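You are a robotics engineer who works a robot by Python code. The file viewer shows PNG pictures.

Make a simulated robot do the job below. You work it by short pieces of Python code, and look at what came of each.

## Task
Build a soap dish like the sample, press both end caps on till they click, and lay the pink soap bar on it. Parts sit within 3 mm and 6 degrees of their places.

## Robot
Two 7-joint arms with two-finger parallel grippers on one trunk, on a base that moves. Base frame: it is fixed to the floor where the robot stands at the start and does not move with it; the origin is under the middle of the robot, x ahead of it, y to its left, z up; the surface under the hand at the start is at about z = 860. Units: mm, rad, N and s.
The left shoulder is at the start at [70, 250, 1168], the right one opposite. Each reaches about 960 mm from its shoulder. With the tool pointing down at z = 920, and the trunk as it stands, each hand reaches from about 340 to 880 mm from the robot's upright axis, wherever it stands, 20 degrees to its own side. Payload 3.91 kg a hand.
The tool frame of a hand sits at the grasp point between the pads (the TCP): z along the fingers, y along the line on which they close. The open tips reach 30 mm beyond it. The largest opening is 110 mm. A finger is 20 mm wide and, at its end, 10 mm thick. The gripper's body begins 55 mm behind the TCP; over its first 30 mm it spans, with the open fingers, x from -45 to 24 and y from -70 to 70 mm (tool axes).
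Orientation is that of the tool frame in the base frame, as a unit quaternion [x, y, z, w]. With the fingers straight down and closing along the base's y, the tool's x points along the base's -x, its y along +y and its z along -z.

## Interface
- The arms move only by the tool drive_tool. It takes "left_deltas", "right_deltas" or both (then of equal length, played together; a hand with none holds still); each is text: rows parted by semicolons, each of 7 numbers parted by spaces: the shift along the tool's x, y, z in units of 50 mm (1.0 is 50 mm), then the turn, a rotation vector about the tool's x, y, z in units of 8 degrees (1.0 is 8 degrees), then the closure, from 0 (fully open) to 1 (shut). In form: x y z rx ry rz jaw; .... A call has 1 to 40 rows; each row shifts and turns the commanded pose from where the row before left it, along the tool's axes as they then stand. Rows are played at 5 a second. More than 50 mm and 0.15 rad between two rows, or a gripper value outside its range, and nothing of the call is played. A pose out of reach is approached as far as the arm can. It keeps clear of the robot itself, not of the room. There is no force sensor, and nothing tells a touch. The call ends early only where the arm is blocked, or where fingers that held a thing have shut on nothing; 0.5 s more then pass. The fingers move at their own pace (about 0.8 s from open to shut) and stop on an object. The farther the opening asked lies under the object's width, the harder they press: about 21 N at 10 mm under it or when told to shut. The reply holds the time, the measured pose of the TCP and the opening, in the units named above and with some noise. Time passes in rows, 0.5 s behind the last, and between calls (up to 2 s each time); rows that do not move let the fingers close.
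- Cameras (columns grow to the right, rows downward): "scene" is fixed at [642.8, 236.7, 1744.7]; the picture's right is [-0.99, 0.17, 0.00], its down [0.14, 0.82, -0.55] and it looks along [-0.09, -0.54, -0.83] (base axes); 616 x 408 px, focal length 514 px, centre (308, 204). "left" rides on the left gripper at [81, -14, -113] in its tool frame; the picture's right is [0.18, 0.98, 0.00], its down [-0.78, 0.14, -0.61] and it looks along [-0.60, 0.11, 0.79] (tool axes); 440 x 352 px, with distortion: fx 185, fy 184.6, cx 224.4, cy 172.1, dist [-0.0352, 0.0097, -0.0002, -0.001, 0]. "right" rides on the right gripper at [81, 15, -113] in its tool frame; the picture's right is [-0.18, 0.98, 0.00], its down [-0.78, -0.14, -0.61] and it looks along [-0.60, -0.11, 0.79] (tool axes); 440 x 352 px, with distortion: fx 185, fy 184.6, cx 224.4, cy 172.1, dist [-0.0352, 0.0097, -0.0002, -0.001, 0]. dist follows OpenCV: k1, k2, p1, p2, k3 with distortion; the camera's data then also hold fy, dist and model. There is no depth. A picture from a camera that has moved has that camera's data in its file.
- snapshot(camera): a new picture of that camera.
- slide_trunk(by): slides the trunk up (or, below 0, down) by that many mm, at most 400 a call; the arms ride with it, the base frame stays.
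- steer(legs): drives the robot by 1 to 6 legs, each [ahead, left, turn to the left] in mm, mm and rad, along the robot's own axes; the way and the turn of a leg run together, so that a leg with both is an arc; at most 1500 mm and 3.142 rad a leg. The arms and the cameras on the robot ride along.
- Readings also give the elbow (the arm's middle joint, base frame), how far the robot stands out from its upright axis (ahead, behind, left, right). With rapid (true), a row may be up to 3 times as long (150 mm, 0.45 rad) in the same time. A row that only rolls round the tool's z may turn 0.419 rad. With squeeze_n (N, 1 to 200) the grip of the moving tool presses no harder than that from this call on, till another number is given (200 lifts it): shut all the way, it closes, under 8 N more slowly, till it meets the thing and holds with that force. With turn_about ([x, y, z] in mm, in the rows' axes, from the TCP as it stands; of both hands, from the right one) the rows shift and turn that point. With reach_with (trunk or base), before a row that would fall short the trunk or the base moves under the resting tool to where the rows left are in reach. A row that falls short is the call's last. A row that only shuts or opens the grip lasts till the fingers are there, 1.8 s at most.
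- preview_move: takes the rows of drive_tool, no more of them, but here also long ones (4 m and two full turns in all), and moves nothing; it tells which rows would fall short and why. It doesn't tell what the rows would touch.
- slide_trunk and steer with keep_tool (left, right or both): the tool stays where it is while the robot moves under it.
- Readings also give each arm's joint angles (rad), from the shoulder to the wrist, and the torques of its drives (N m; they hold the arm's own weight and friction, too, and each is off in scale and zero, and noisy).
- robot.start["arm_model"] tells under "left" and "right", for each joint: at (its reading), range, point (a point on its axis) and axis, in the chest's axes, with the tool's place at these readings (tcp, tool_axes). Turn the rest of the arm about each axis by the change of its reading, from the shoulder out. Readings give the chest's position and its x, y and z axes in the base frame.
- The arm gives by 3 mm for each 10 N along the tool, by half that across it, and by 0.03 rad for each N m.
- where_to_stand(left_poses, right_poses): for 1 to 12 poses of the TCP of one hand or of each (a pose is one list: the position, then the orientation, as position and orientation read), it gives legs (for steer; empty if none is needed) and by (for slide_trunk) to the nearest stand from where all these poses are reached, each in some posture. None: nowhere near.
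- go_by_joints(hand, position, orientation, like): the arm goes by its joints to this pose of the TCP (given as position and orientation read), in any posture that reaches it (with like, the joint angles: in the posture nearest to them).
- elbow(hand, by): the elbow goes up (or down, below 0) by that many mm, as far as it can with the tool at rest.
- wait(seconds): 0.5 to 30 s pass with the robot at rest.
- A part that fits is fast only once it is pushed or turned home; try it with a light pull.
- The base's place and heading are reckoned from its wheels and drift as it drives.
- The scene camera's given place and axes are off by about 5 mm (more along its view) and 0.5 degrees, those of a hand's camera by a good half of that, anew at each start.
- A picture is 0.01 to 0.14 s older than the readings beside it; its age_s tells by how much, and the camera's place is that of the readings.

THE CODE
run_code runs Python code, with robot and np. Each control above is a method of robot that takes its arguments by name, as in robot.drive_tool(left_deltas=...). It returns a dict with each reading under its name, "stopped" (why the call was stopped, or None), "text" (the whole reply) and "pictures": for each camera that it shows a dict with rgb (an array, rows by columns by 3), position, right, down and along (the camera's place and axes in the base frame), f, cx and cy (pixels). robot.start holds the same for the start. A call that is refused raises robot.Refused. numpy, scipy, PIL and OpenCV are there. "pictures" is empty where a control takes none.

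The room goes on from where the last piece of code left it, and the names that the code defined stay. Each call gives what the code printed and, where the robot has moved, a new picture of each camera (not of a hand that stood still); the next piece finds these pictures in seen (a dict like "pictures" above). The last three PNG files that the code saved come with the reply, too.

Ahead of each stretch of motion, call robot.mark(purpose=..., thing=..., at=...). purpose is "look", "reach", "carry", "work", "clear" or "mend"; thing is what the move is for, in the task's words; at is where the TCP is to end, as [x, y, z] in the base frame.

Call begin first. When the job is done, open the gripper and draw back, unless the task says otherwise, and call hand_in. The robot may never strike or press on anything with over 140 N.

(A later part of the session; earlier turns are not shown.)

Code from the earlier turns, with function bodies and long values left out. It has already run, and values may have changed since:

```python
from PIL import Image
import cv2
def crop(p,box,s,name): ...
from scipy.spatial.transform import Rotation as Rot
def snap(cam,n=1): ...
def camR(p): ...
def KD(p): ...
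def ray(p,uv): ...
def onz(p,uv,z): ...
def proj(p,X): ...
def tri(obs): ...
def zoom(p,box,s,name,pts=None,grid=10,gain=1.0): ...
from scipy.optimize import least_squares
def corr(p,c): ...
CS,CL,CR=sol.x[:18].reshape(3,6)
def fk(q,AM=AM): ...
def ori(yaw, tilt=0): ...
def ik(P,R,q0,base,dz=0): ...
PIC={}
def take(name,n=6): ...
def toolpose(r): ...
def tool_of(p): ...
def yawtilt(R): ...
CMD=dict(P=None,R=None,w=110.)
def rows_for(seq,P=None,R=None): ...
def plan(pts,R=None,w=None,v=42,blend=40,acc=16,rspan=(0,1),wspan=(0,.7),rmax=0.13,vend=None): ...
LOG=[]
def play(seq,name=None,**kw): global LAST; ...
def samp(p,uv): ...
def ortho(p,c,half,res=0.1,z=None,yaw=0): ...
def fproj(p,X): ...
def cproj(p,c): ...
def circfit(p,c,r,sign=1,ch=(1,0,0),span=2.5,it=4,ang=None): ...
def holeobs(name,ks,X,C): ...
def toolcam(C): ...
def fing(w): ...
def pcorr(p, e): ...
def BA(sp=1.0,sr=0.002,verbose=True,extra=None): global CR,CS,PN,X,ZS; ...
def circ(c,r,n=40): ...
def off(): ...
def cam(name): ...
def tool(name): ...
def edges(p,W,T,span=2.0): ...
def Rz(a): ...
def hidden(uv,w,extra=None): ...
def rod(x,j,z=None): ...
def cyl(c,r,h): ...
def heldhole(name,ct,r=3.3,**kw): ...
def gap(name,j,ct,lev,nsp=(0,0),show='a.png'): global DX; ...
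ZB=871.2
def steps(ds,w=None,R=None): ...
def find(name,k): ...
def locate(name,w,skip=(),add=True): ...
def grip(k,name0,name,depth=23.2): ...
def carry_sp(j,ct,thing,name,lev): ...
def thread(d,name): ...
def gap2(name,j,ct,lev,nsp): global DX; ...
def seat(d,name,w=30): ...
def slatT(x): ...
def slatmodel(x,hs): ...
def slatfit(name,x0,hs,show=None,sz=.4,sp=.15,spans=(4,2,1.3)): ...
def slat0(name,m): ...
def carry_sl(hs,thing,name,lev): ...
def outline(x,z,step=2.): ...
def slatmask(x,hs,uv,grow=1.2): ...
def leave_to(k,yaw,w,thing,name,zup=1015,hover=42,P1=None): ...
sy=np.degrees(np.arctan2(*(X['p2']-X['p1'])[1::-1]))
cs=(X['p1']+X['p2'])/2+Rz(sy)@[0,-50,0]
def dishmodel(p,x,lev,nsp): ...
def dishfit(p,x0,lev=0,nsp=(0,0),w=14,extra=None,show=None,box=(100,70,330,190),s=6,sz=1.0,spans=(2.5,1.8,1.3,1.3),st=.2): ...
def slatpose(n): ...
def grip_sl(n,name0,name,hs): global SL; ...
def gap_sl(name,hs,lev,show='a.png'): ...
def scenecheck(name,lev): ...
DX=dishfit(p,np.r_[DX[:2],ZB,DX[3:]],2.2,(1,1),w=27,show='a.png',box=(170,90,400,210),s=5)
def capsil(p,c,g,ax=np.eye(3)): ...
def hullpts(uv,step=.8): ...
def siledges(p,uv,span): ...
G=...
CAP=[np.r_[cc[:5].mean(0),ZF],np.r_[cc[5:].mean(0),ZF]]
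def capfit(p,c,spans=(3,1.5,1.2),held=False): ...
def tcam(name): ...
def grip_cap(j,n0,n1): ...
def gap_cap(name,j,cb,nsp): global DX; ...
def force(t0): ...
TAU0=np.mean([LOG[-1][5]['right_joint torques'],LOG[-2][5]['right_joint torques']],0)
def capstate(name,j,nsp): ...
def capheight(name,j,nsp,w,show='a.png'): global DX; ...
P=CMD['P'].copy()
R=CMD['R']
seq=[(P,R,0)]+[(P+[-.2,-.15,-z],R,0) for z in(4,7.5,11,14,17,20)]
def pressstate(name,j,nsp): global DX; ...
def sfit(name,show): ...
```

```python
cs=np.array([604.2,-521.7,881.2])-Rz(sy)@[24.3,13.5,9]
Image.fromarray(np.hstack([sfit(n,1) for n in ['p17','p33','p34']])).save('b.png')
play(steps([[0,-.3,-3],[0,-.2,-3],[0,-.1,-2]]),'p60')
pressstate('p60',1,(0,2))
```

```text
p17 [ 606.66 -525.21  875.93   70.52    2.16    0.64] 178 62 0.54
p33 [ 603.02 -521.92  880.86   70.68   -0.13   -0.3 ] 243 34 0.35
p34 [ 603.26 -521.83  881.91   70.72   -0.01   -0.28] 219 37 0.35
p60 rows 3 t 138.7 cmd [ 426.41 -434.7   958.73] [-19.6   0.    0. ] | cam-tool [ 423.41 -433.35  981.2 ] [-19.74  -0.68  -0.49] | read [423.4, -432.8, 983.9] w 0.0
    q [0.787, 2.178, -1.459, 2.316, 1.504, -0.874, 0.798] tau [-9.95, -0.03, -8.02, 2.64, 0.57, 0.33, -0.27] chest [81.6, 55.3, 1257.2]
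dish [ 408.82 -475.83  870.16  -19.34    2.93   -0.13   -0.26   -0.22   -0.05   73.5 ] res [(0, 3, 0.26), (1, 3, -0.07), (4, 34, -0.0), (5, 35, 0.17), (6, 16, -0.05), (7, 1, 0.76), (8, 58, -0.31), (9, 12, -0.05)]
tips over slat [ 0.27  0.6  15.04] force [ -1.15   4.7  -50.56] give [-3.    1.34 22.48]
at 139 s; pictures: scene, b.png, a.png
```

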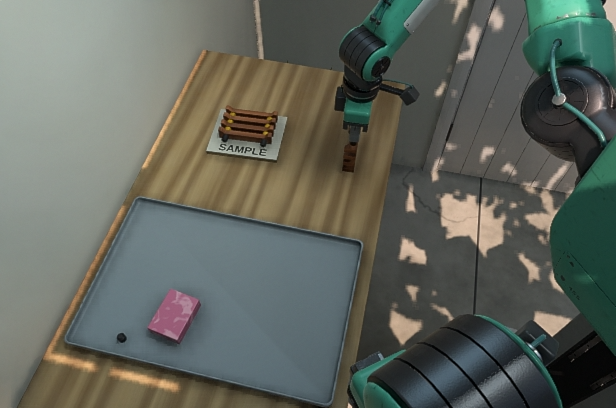

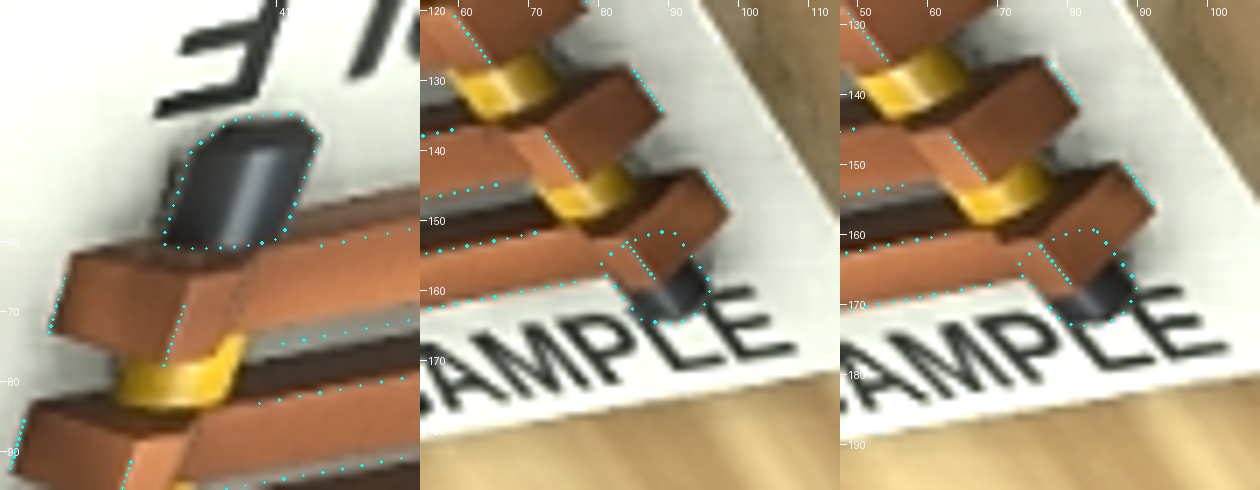

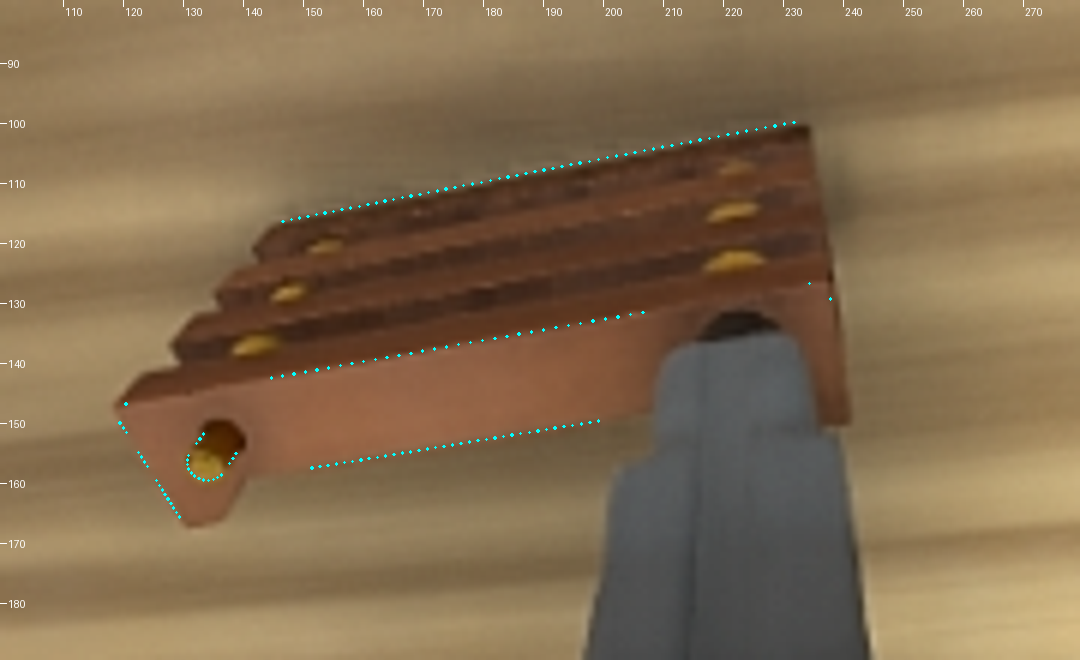

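```python
def reg(n0,n1,x,j=1):
    """true shift of picture n1 against n0 from the stack's front faces and top"""
    p0=corr(PIC[n0],CR);R=Rz(x[3]);W=[]
    ys=np.arange(-63,63,.7)
    for y in ys:
        for z in np.arange(-15,56,1.5): W.append([-9,y,z])
        if (y<8 if j else y>-8):
            for xx in np.arange(-12,19,.9): W.append([xx,y,66])
    W=np.array(W)@R.T+x[:3]
    def bl(p): q=dict(p);q['avg']=cv2.GaussianBlur(p['avg'],(0,0),.7)-cv2.GaussianBlur(p['avg'],(0,0),2.5);return q
    I0=samp(bl(p0),fproj(p0,W));p1=bl(corr(PIC[n1],CR))
    so=least_squares(lambda e:(samp(p1,fproj(p1,W+e[:3]-10))*e[3]-I0).ravel(),[10,10,10,1],diff_step=1e-2,loss='soft_l1',f_scale=3)
    P,Rr=tool_of(PIC[n1]);return P+Rr@[0,0,30]-(rod(x,j,66)+so.x[:3]-10)
xr=dishfit(corr(PIC['p56'],CR),[410,-475.6,ZB,-19.55],3.3,(0,2),w=14,sz=1.5)
for n in ['p54','p55','p56','p57','p58','p59','p60']:
    x=dishfit(corr(PIC[n],CR),[409.5,-475.6,ZB,-19.5],3.3,(0,2),w=22 if n=='p58' else 14,sz=30);P,R=tool_of(PIC[n])
    print('   ',n,'tips over slat',P+R@[0,0,30]-rod(x,1,66),reg('p56',n,xr))
print(reg('p60','p59',DX),reg('p60','p60',DX))
```

```text
dish [ 410.02 -475.65  870.57  -19.56    2.96   -0.15   -0.1    -0.06    0.09   73.53] res [(0, 3, 0.23), (1, 3, -0.1), (4, 27, -0.02), (5, 18, 0.15), (6, 13, 0.09), (8, 58, -0.06), (9, 12, -0.21)]
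dish [ 409.44 -475.97  870.79  -19.53    2.94   -0.1    -0.12   -0.11    0.01   73.52] res [(0, 3, 0.12), (1, 3, -0.19), (4, 34, -0.03), (5, 29, 0.12), (6, 14, -0.01), (7, 2, 0.39), (8, 58, -0.06), (9, 12, -0.22)]
    p54 tips over slat [ 1.59 -0.23 16.6 ] [ 1.72  0.09 16.45]
dish [ 410.27 -476.63  867.39  -19.47    2.92   -0.08   -0.02    0.      0.04   73.52] res [(0, 3, 0.17), (1, 3, 0.02), (4, 28, -0.03), (5, 23, 0.05), (6, 14, 0.01), (8, 58, 0.01), (9, 12, -0.08)]
    p55 tips over slat [0.58 2.36 8.43] [0.88 0.62 6.23]
dish [ 410.23 -476.75  869.27  -19.47    2.96   -0.12   -0.02    0.01    0.06   73.53] res [(0, 3, 0.33), (1, 3, -0.03), (4, 27, -0.04), (5, 20, 0.06), (6, 13, 0.06), (8, 58, 0.04), (9, 12, -0.2)]
    p56 tips over slat [0.6  1.58 5.79] [0.74 0.5  4.49]
dish [ 410.05 -476.64  868.81  -19.38    2.92   -0.09   -0.06   -0.03   -0.07   73.51] res [(0, 3, 0.1), (1, 3, -0.15), (4, 27, -0.06), (5, 22, 0.12), (6, 12, -0.05), (8, 58, 0.03), (9, 12, 0.04)]
    p57 tips over slat [0.74 0.96 1.16] [ 0.97  0.3  -0.13]
dish [ 409.04 -476.48  871.04  -19.55    2.94   -0.09   -0.11   -0.11    0.01   73.5 ] res [(0, 3, 0.18), (1, 3, -0.19), (4, 34, -0.01), (5, 25, 0.16), (6, 16, -0.07), (7, 3, 0.4), (8, 58, -0.15), (9, 12, -0.14)]
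    p58 tips over slat [ 0.02  0.27 22.73] [ 0.06  0.64 22.7 ]
dish [ 409.72 -477.32  868.15  -19.26    2.95   -0.01   -0.14   -0.07   -0.08   73.51] res [(0, 3, 0.4), (1, 3, -0.05), (4, 34, 0.01), (5, 29, 0.06), (6, 15, -0.07), (8, 58, -0.02), (9, 12, -0.26)]
    p59 tips over slat [-0.48  3.16 18.67] [-0.26  1.12 15.92]
dish [ 409.44 -478.36  867.09  -19.33    2.94   -0.03   -0.15   -0.07   -0.09   73.52] res [(0, 3, 0.42), (1, 3, 0.12), (4, 34, 0.01), (5, 29, 0.1), (6, 15, -0.07), (8, 58, -0.02), (9, 12, -0.23)]
    p60 tips over slat [-0.34  3.13 18.11] [-0.08  1.33 15.65]
[ 0.11  0.26 15.2 ] [ 0.27  0.6  15.04]
at 139 s; pictures: none, as the robot has not moved
```

```python
robot.mark(purpose='clear',thing='first end cap',at=[424,-434,990])
play(steps([[0,.4,7],[0,.4,8],[0,.2,7],[0,0,6]]),'p61')
DX=dishfit(corr(PIC['p61'],CR),np.r_[DX[:2],ZB,DX[3]],3.3,(0,2),w=0,show='a.png',box=(100,80,280,190),s=6)
leave_to(None,-23,30,'second end cap','p62',P1=CAP[1]+[1,0,10],hover=46)
c,e=capfit(cam('p62'),CAP[1])
```

```text
p61 rows 4 t 140.6 cmd [ 426.41 -433.7   986.73] [-19.6   0.    0. ] | cam-tool [ 424.23 -433.3   989.54] [-19.81   0.04  -0.03] | read [423.6, -433.2, 991.2] w 0.0
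    q [0.803, 2.201, -1.442, 2.33, 1.541, -0.904, 0.775] tau [-3.41, 11.37, 4.73, 0.58, -0.17, -0.01, -0.23] chest [84.5, 49.8, 1258.1]
dish [ 409.8  -475.27  871.09  -19.66    2.91   -0.12   -0.15   -0.16   -0.04   73.5 ] res [(0, 3, 0.24), (1, 3, -0.3), (4, 34, -0.04), (5, 35, 0.16), (6, 16, -0.12), (7, 3, 0.42), (8, 58, -0.19), (9, 12, 0.19)]
p62 rows 18 t 145.3 cmd [ 911.55 -121.3   919.3 ] [-23.   0.   0.] | cam-tool [ 909.76 -121.44  920.27] [-23.16   0.02  -0.37] | read [909.4, -120.8, 921.3] w 29.9
    q [1.154, 0.579, -1.065, 0.922, 1.133, -1.566, 0.92] tau [26.28, 3.58, 5.8, 4.53, -0.07, 0.01, -0.3] chest [86.9, 52.0, 1256.9]
cap [ 909.65 -122.08  864.3 ] n 70 res 0.09 0.19
at 145 s; pictures: scene, right, left, a.png
```

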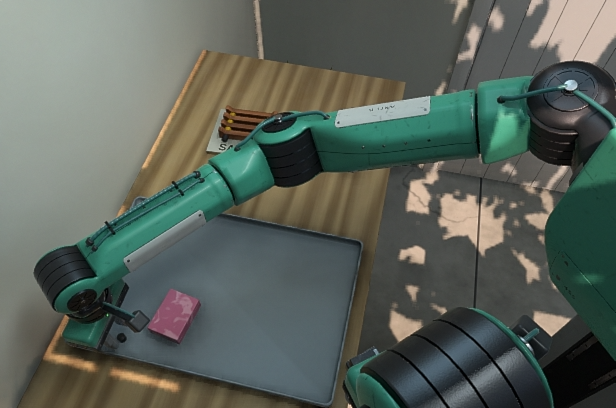

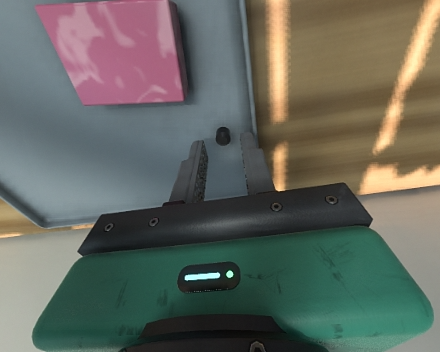

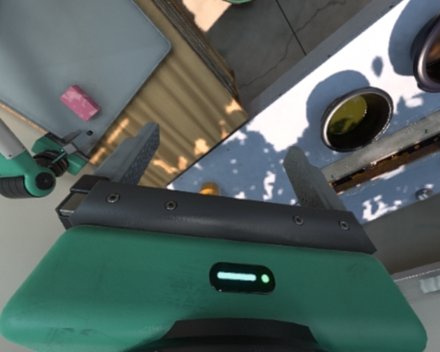

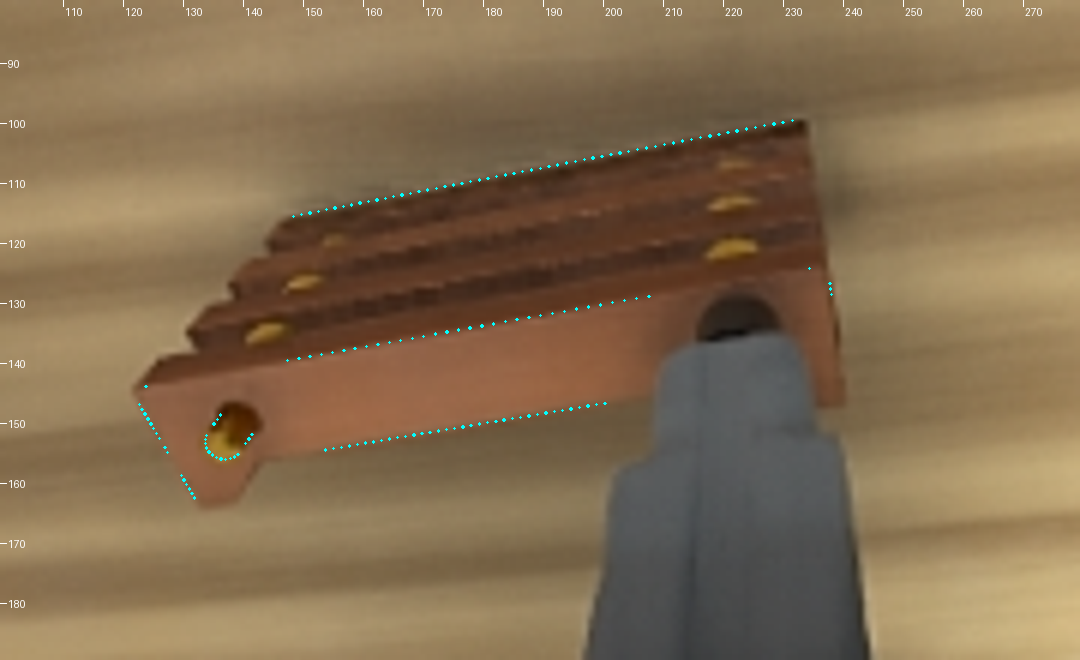

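```python
CMD['w']=23
cb=grip_cap(1,'p62','p63');cb[1]=.05
DX[:4]=[409.6,-475.3,ZB,-19.55]
carry_sp(0,cb-[0,0,11],'second end cap','p64',3.3)
capfit(tcam('p64'),cb,held=True)
d=gap_cap('p64',0,cb,(0,2))
capheight('p64',1,(0,2),14,show='c.png')
```

```text
cap [ 909.65 -122.08  864.3 ] n 70 res 0.09 0.19
p63 rows 4 t 146.7 cmd [ 911.43 -121.93  896.53] [-23.   0.   0.] | cam-tool [ 909.08 -122.49  897.38] [-23.29  -0.22  -0.27] | read [908.8, -122.7, 898.7] w 13.3
    q [1.127, 0.567, -1.065, 0.894, 1.119, -1.525, 0.908] tau [26.97, 3.51, 5.69, 4.32, -0.06, 0.02, -0.41] chest [86.8, 51.9, 1256.9]
cap [ 0.81  0.22 33.1 ] n 38 res 0.24 0.32
p64 rows 22 t 151.9 cmd [ 398.03 -517.08  983.6 ] [-19.55   0.     0.  ] | cam-tool [ 395.16 -515.6   986.22] [-19.48   0.01  -0.13] | read [393.7, -517.2, 986.8] w 13.3
    q [0.874, 2.295, -1.588, 2.173, 1.658, -0.867, 0.445] tau [-5.95, 11.46, 5.61, -0.17, -0.08, 0.08, -0.36] chest [84.0, 51.3, 1256.8]
cap [ 0.91  0.32 33.1 ] n 30 res -0.14 0.47
dish [ 409.73 -475.21  870.39  -19.72    2.9    -0.01   -0.12   -0.09    0.     73.5 ] res [(4, 34, 0.07), (5, 31, 0.01), (6, 2, 0.16), (7, 21, -0.01), (8, 58, -0.15)]
tip - cap bottom [ 0.5  -1.28 -6.73]
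dish [ 409.48 -475.46  870.72  -19.75    2.92   -0.01   -0.12   -0.11    0.08   73.5 ] res [(1, 3, -0.35), (4, 34, 0.05), (5, 31, 0.03), (6, 2, 0.37), (7, 21, 0.04), (8, 58, -0.18)]
cap 1 side, height over slat [1.06 0.47] n 81 top from tips [29.22 81.61 -4.5 ]
at 152 s; pictures: scene, right, b.png, a.png, c.png
```

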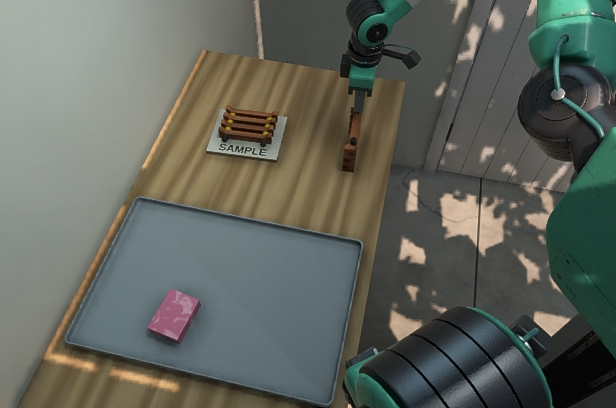

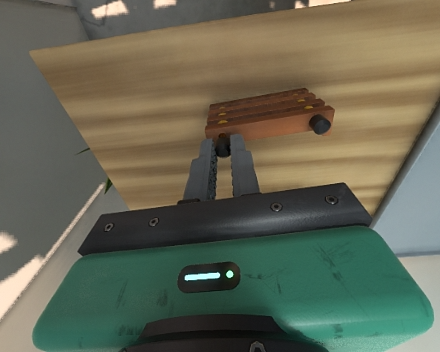

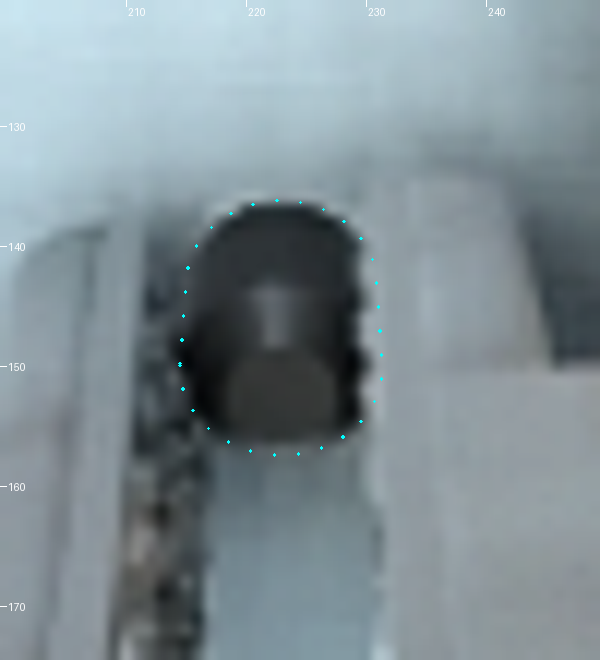

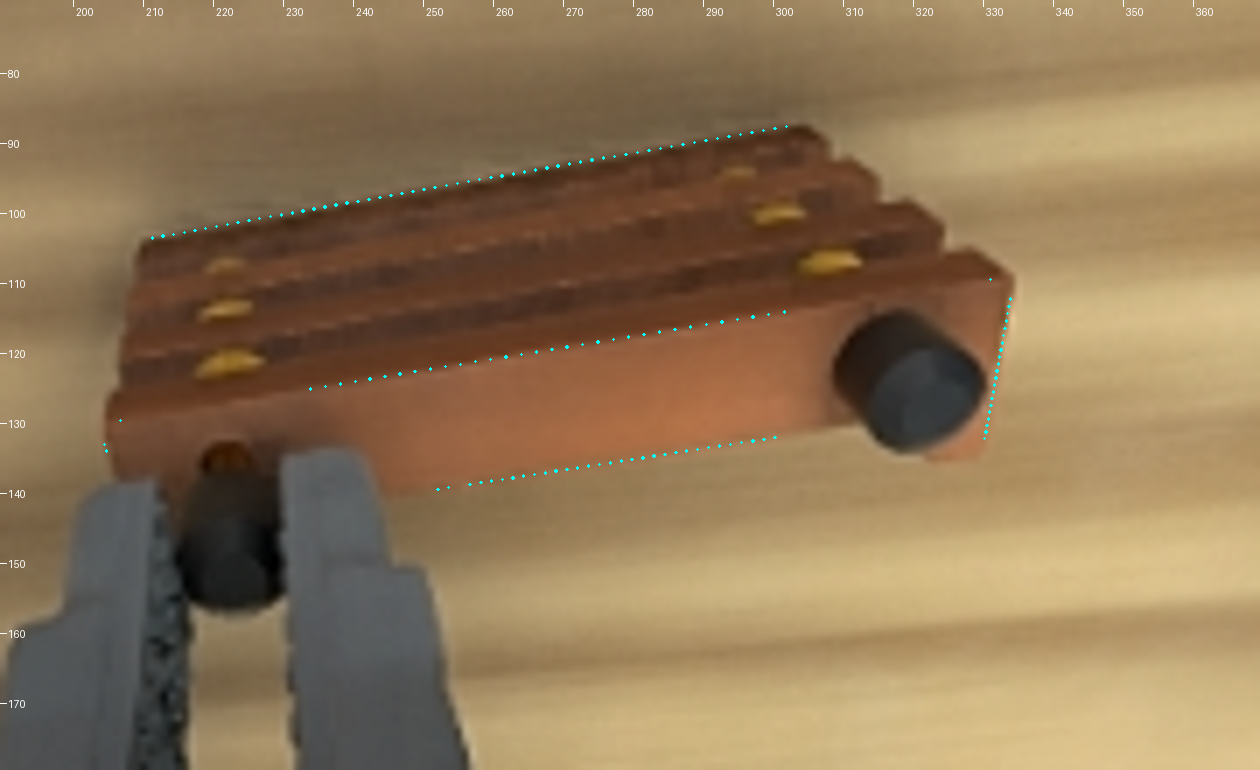

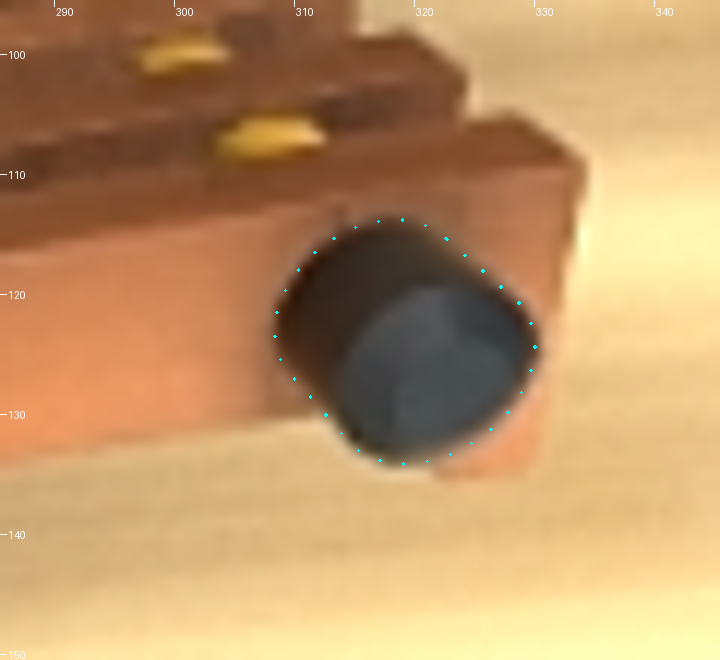

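```python
play(steps([[0,-.95,-2.5],[0,0,-1.5]]),'p65')
d=gap_cap('p65',0,cb,(0,2))
p=corr(PIC['p65'],CR);P,R=tool_of(PIC['p65']);c=P+R@cb
zoom(p,(205,118,240,160),16,'b.png',pts=fproj(p,circ([c[0],c[1],DX[2]+66],3.4,20)),gain=1.8)
```

```text
p65 rows 2 t 152.6 cmd [ 398.03 -518.03  979.6 ] [-19.55   0.     0.  ] | cam-tool [ 394.36 -516.04  981.86] [-19.45  -0.02  -0.1 ] | read [394.6, -516.4, 984.3] w 13.3
    q [0.874, 2.288, -1.597, 2.169, 1.653, -0.859, 0.447] tau [-5.13, 11.59, 5.42, -0.19, -0.2, 0.04, -0.26] chest [83.9, 51.4, 1256.8]
dish [ 408.99 -475.1   870.38  -19.7     2.9     0.01   -0.17   -0.15    0.     73.5 ] res [(4, 34, 0.06), (5, 29, 0.08), (7, 21, 0.1), (8, 58, -0.22)]
tip - cap bottom [ 0.55 -0.74 -2.37]
at 153 s; pictures: scene, right, a.png, b.png
```

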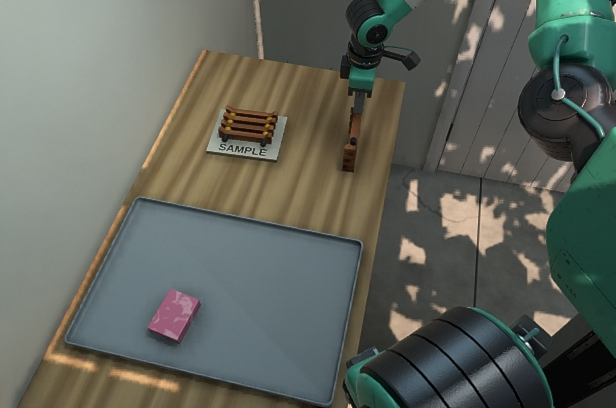

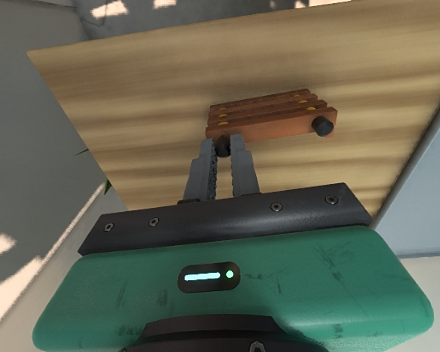

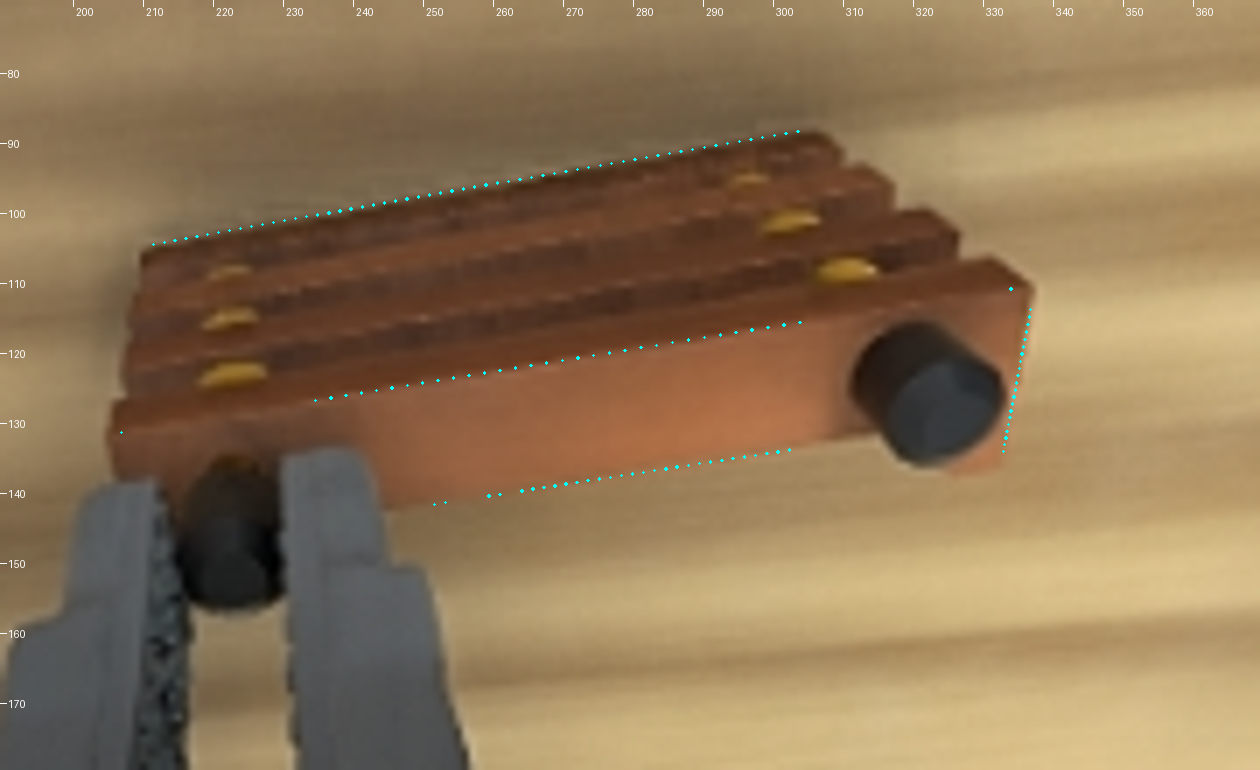

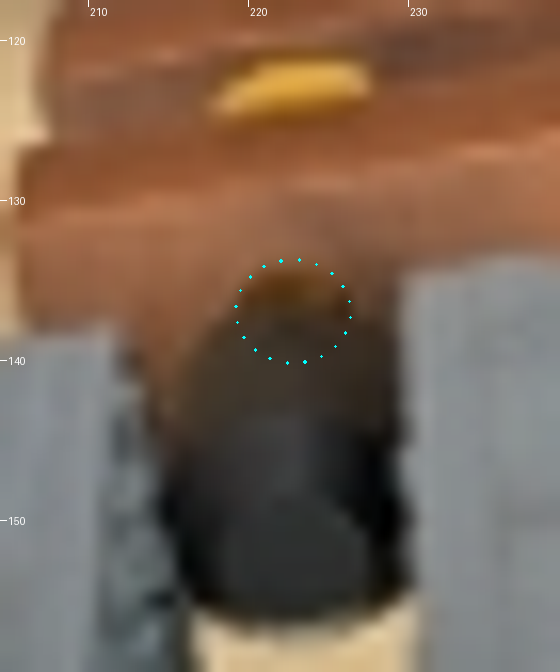

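```python
TAU0=np.mean([LOG[-1][5]['right_joint torques'],LOG[-2][5]['right_joint torques']],0)
robot.mark(purpose='work',thing='second end cap',at=[395,-517,970])
play(steps([[.3,-.45,-1.5],[0,0,-2.5],[0,0,-2.5],[0,0,-3],[0,0,-3],[0,0,-3]]),'p66')
capstate('p66',0,(2,2))
```

```text
p66 rows 6 t 154.2 cmd [ 398.33 -518.48  964.1 ] [-19.55   0.     0.  ] | cam-tool [ 394.76 -517.27  971.1 ] [-19.59  -0.07  -0.39] | read [394.0, -518.3, 972.4] w 13.3
    q [0.869, 2.264, -1.621, 2.159, 1.627, -0.831, 0.466] tau [-5.68, 8.7, 2.81, -0.06, 0.07, 0.02, -0.36] chest [83.7, 51.5, 1258.1]
cap [ 0.82  0.35 33.1 ] n 38 res 0.06 0.37
dish [ 409.14 -476.57  870.52  -19.82    2.9     0.     -0.12   -0.11    0.     73.5 ] res [(4, 27, 0.05), (5, 27, 0.06), (7, 21, 0.05), (8, 58, -0.15)]
tip - cap bottom [ 0.25 -0.79  8.52]
cap bottom over slat (no slip) 1.48 slip -0.01 force [  0.18   0.53 -10.32] give [-3.57  1.21  7.  ]
at 154 s; pictures: scene, right, a.png
```

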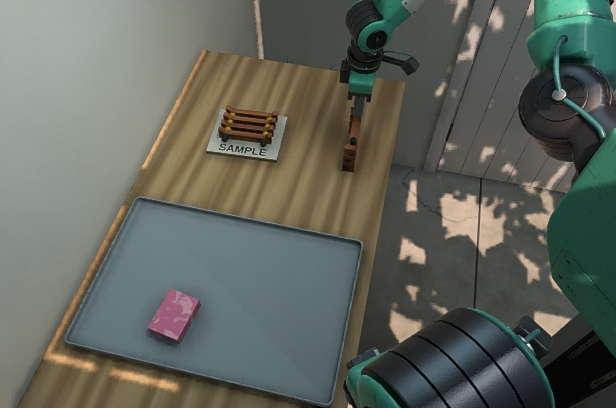

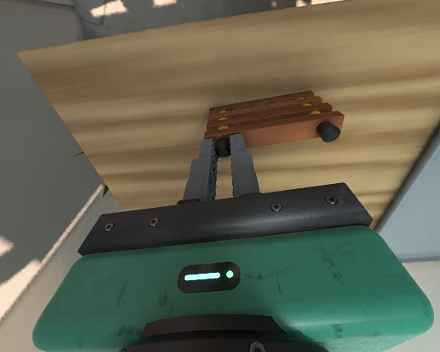

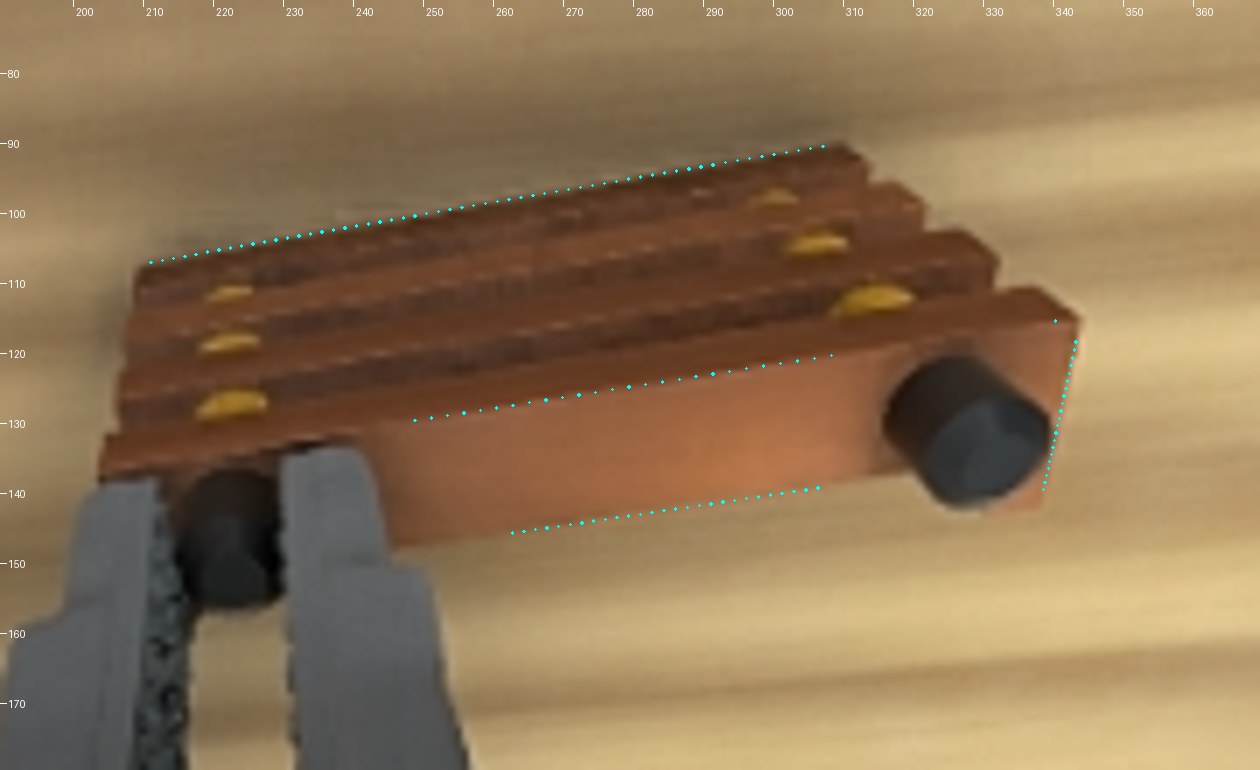

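```python
P=CMD['P'].copy();R=CMD['R']
seq=[(P+[0,0,4.5],R,0),(P+[0,0,4.5],R,22),(P+[-.2,.1,12],R,22),(P+[-.6,0,22],R,22)]
play(seq,'p67')
capheight('p67',1,(2,2),22,show='b.png')
d=capheight('p67',0,(2,2),22)
```

```text
p67 rows 4 t 155.7 cmd [ 397.73 -518.48  986.1 ] [-19.55   0.     0.  ] | cam-tool [ 396.37 -519.06  990.23] [-19.48   0.1   -0.3 ] | read [394.8, -518.3, 989.9] w 22.3
    q [0.885, 2.299, -1.585, 2.171, 1.662, -0.881, 0.44] tau [-6.01, 10.87, 5.3, -0.89, 0.01, 0.05, -0.27] chest [84.0, 50.0, 1256.9]
dish [ 410.32 -477.61  871.18  -19.76    2.9     0.03   -0.04   -0.01    0.     73.5 ] res [(4, 34, 0.02), (5, 28, 0.01), (6, 4, -0.0), (7, 21, 0.06), (8, 58, -0.04)]
cap 1 side, height over slat [0.88 0.74] n 80 top from tips [28.94 82.99 -8.06]
dish [ 410.32 -477.61  871.18  -19.76    2.9     0.03   -0.04   -0.01    0.     73.5 ] res [(4, 34, 0.02), (5, 28, 0.01), (6, 4, -0.0), (7, 21, 0.06), (8, 58, -0.04)]
cap 0 side, height over slat [0.4 1.1] n 69 top from tips [-0.82  0.17 -8.06]
at 156 s; pictures: scene, right, b.png, a.png
```

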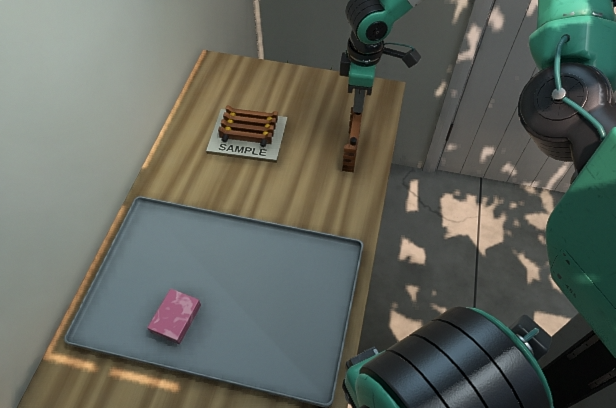

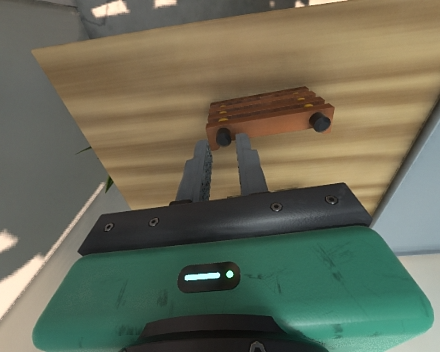

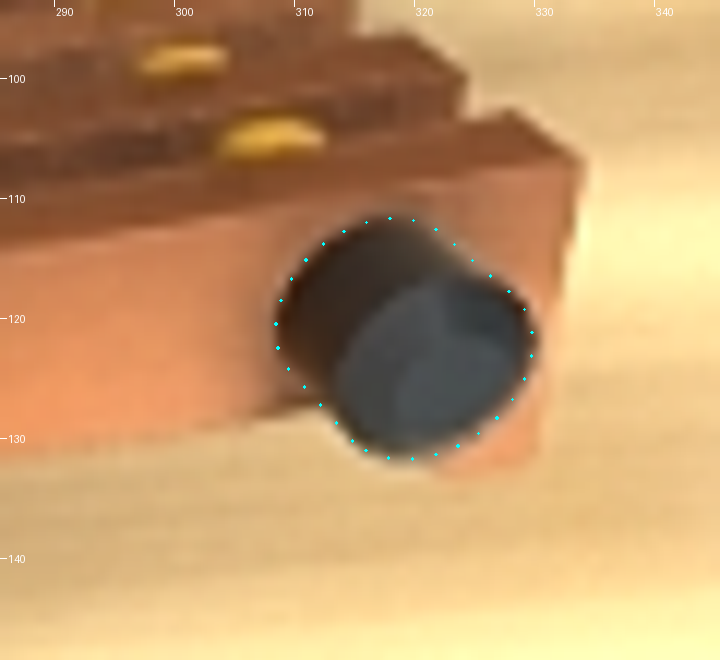

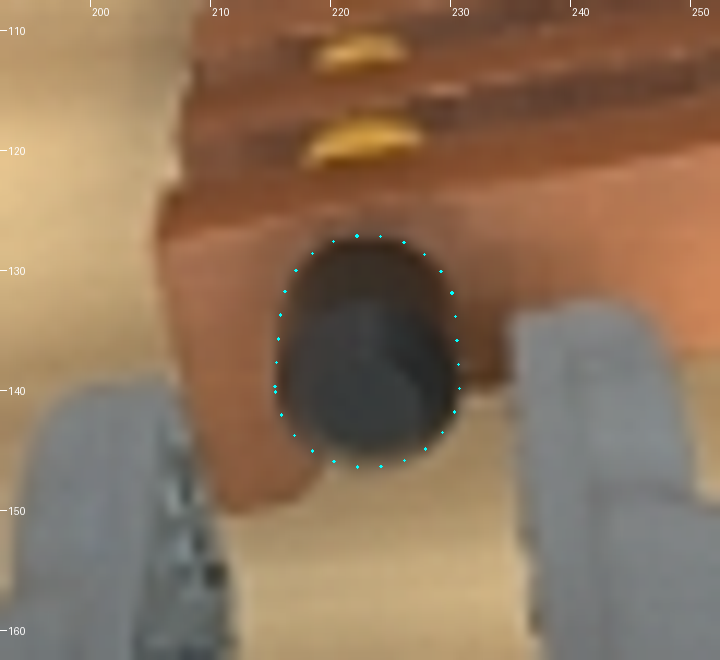

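```python
P=CMD['P'].copy();R=CMD['R'];xr=DX.copy()
seq=[(P,R,0)]+[(P+[-.4,-max(0,z-7)*.04,-z],R,0) for z in(4,7,10.5,14,17.5,21,24,27)]
play(seq,'p68')
pressstate('p68',0,(2,2))
print([reg('p67',n,xr,0) for n in ['p66','p67','p68']])
```

```text
p68 rows 9 t 158.0 cmd [ 397.33 -519.28  959.1 ] [-19.55   0.     0.  ] | cam-tool [ 393.15 -518.52  980.98] [-19.55  -0.65  -0.56] | read [393.7, -517.2, 983.7] w 0.2
    q [0.88, 2.279, -1.609, 2.159, 1.635, -0.846, 0.452] tau [-10.07, -0.99, -7.19, 2.14, 0.3, -0.04, -0.28] chest [81.1, 55.5, 1258.8]
dish [ 408.27 -478.09  870.35  -19.89    2.9    -0.01   -0.14   -0.17    0.     73.5 ] res [(4, 34, 0.05), (5, 37, 0.05), (7, 21, 0.08), (8, 58, -0.21)]
tips over slat [ 0.07  0.56 14.63] force [ -0.22   1.41 -49.35] give [-4.18  0.76 21.87]
[array([0.06, 0.25, 5.15]), array([ 0.82, -0.17, 23.06]), array([-0.82,  0.04, 15.81])]
at 158 s; pictures: scene, right, left, a.png
```

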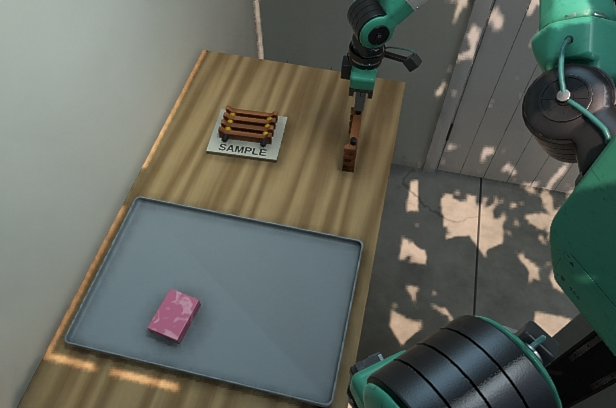

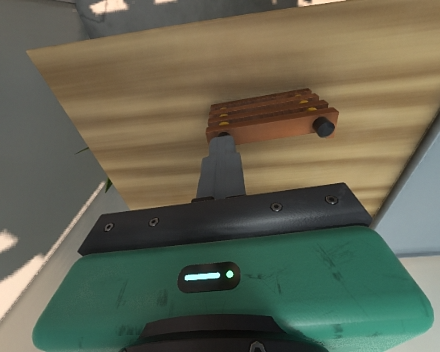

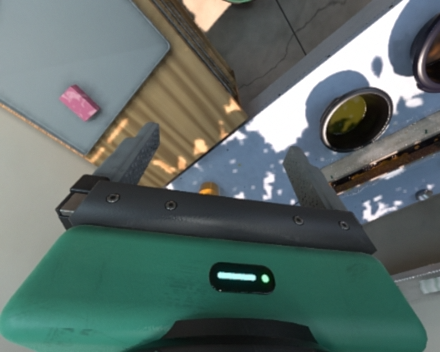

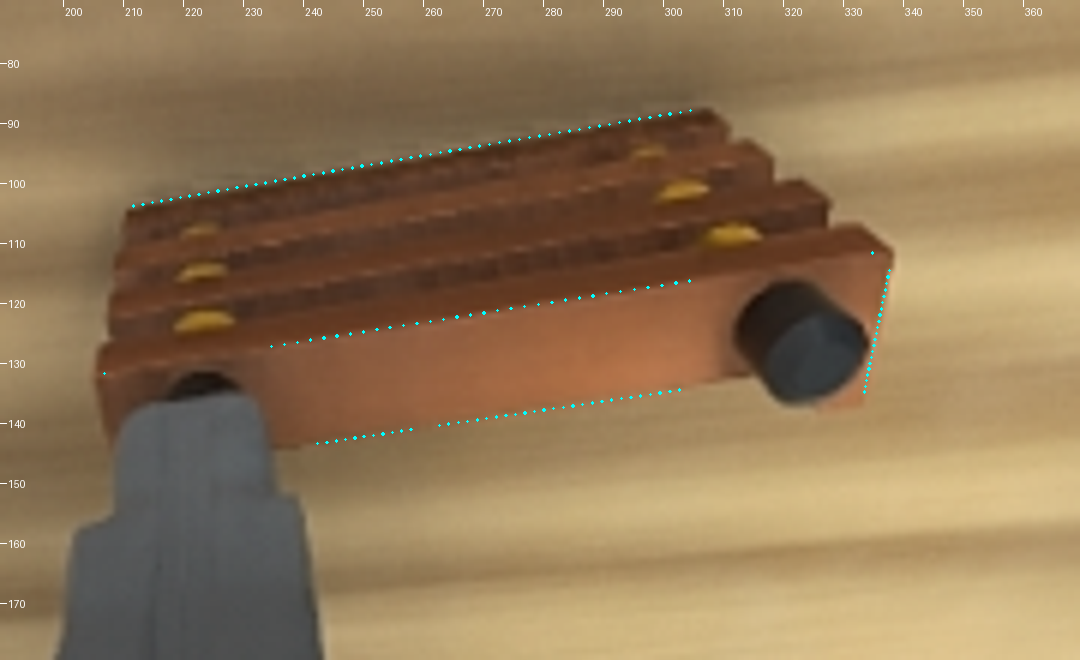

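```python
robot.mark(purpose='clear',thing='second end cap',at=[395,-518,990])
seq=steps([[0,.3,7],[0,.3,8],[0,.2,7],[0,0,6]]);seq.append((seq[-1][0]+[0,0,3],seq[-1][1],40))
play(seq,'p69')
capheight('p69',1,(2,2),40,show='b.png');capheight('p69',0,(2,2),40)
DO=np.array([409.4,-476.6,ZB]);DY=-19.78
def gpose(t,qx,qz,back=0):
    R=ori(DY,t);return DO+Rz(DY)@[qx,0,qz]-R[:,2]*(30+back),R
def flipseq(P,R,shift,n=16,lift=5,end=90):
    E=DO+Rz(DY)@[-9,0,-12];ax=Rz(DY)[:,1];out=[]
    k=np.arange(n);sp=np.minimum(np.minimum(k+1,n-k),3);u=np.cumsum(sp)/sp.sum()
    for a in u:
        M=Rot.from_rotvec(-ax*np.radians(end*a)).as_matrix();s=min(a/.55,1);s=s*s*(3-2*s)
        out.append((E+M@(P-E)+Rz(DY)@[shift*s,0,0]+[0,0,lift*np.clip((.7-a)/.3,0,1)],M@R,0))
    return out
for t in(65,75,82,90):
    P1,R1=gpose(t,-5,80,22);P2,_=gpose(t,-5,77)
    seq=plan([CMD['P']+[15,10,22],P1+[0,0,20],P1],R1,w=110,rspan=(0,.9))+[(P2,R1,110)]
    print(t,len(seq),robot.preview_move(right_deltas=rows_for((seq+flipseq(P2,R1,65))[:40]))['text'])
```

```text
p69 rows 5 t 160.2 cmd [ 397.33 -518.48  990.1 ] [-19.55   0.     0.  ] | cam-tool [ 393.87 -515.94  991.13] [-19.48  -0.21  -0.12] | read [394.4, -517.8, 993.5] w 40.4
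    q [0.874, 2.307, -1.578, 2.176, 1.669, -0.871, 0.435] tau [-6.09, 11.23, 5.27, -0.74, -0.14, -0.01, -0.21] chest [82.8, 50.1, 1256.0]
dish [ 408.97 -475.28  869.91  -19.7     2.9    -0.02   -0.09   -0.06    0.     73.5 ] res [(4, 34, 0.05), (5, 27, 0.01), (6, 20, 0.06), (7, 21, -0.05), (8, 58, -0.1)]
cap 1 side, height over slat [0.78 0.33] n 78 top from tips [ 29.85  82.18 -10.23]
dish [ 408.97 -475.28  869.91  -19.7     2.9    -0.02   -0.09   -0.06    0.     73.5 ] res [(4, 34, 0.05), (5, 27, 0.01), (6, 20, 0.06), (7, 21, -0.05), (8, 58, -0.1)]
cap 0 side, height over slat [0.47 0.81] n 70 top from tips [  0.18  -0.66 -10.23]
65 14 every row is in reach
75 15 every row is in reach
82 16 every row is in reach
90 17 right hand would fall short: row 14, 15 (row 14: joint 1, 6 at its end (1 is at the shoulder); short by 7.0 mm and 0.052 rad; another posture of the arm reaches the last pose; with reach_with the robot looks for a place from which the rows are in reach)
at 160 s; pictures: scene, right, left, b.png, a.png
```

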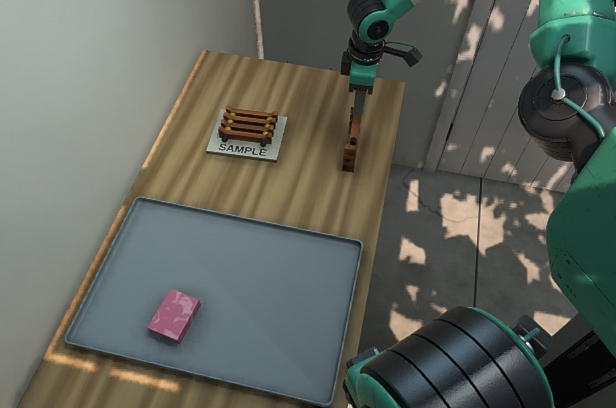

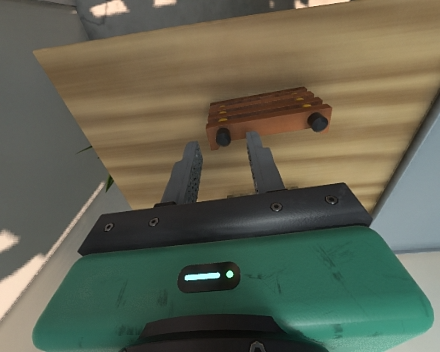

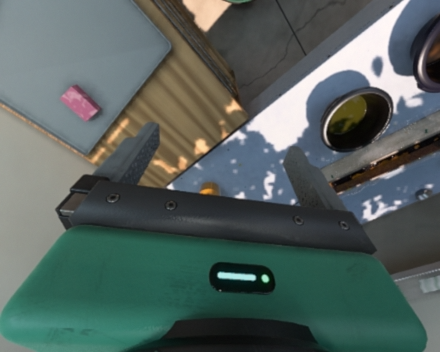

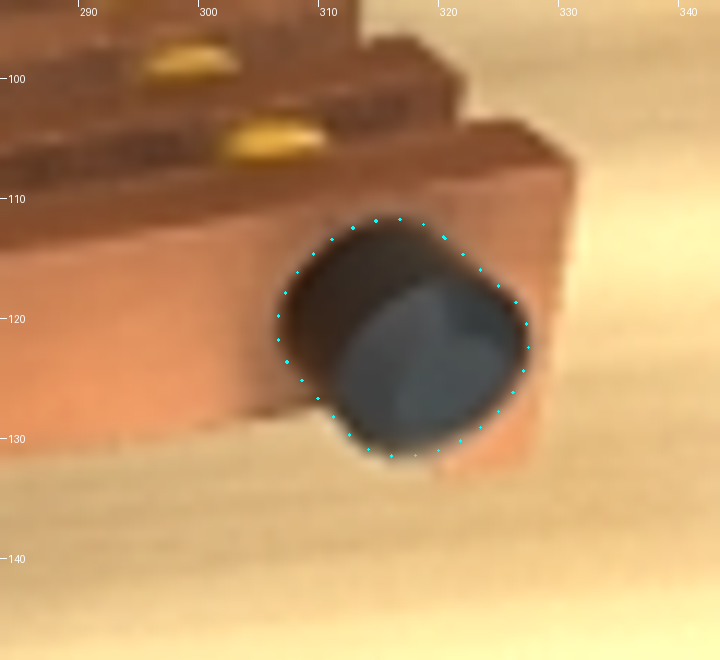

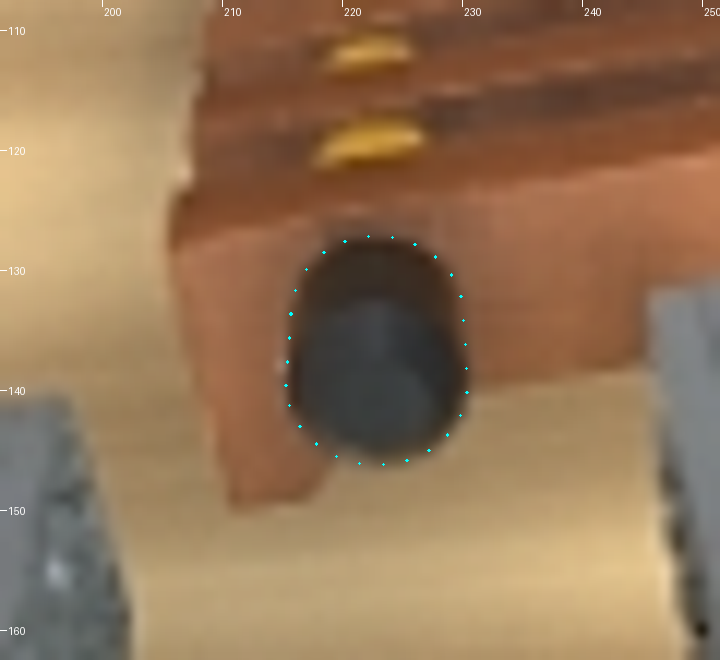

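```python
TT=76
P1,R1=gpose(TT,6,96);o=np.array([2.6,-1,-2])
seq=plan([CMD['P']+[14,14,14],P1+o],R1,w=110,rspan=(0,1),wspan=(0,.5))
print([round(min((p+r@[x,0,30])[2] for x in(-10,10)),1) for p,r,w in seq])
robot.mark(purpose='reach',thing='soap dish, by both end caps',at=list(map(float,gpose(TT,-5,77)[0])))
p=corr(play(seq,'p70'),CR)
x=np.r_[DO,DY]
zoom(p,(130,100,320,230),7,'a.png',pts=np.r_[fproj(p,outline(x,66)[0]),hullpts(capsil(p,rod(x,0,66.6),G),2)[0],hullpts(capsil(p,rod(x,1,66.6),G),2)[0]],gain=1.2)
```

```text
[np.float64(960.7), np.float64(962.3), np.float64(965.4), np.float64(967.5), np.float64(967.2), np.float64(965.4), np.float64(963.3), np.float64(961.1), np.float64(959.1), np.float64(957.5), np.float64(956.3), np.float64(955.7), np.float64(955.5)]
p70 rows 13 t 164.8 cmd [ 445.04 -489.48  972.46] [-19.78  76.     0.  ] | cam-tool [ 441.7  -488.11  974.59] [-20.41  76.12  -0.63] | read [440.8, -487.9, 976.6] w 109.8
    q [-0.574, 1.742, -0.311, 1.478, 2.314, -1.99, 0.278] tau [7.29, 19.22, 4.33, -1.63, 0.04, -0.79, -0.35] chest [85.5, 50.1, 1257.4]
at 165 s; pictures: scene, right, a.png
```

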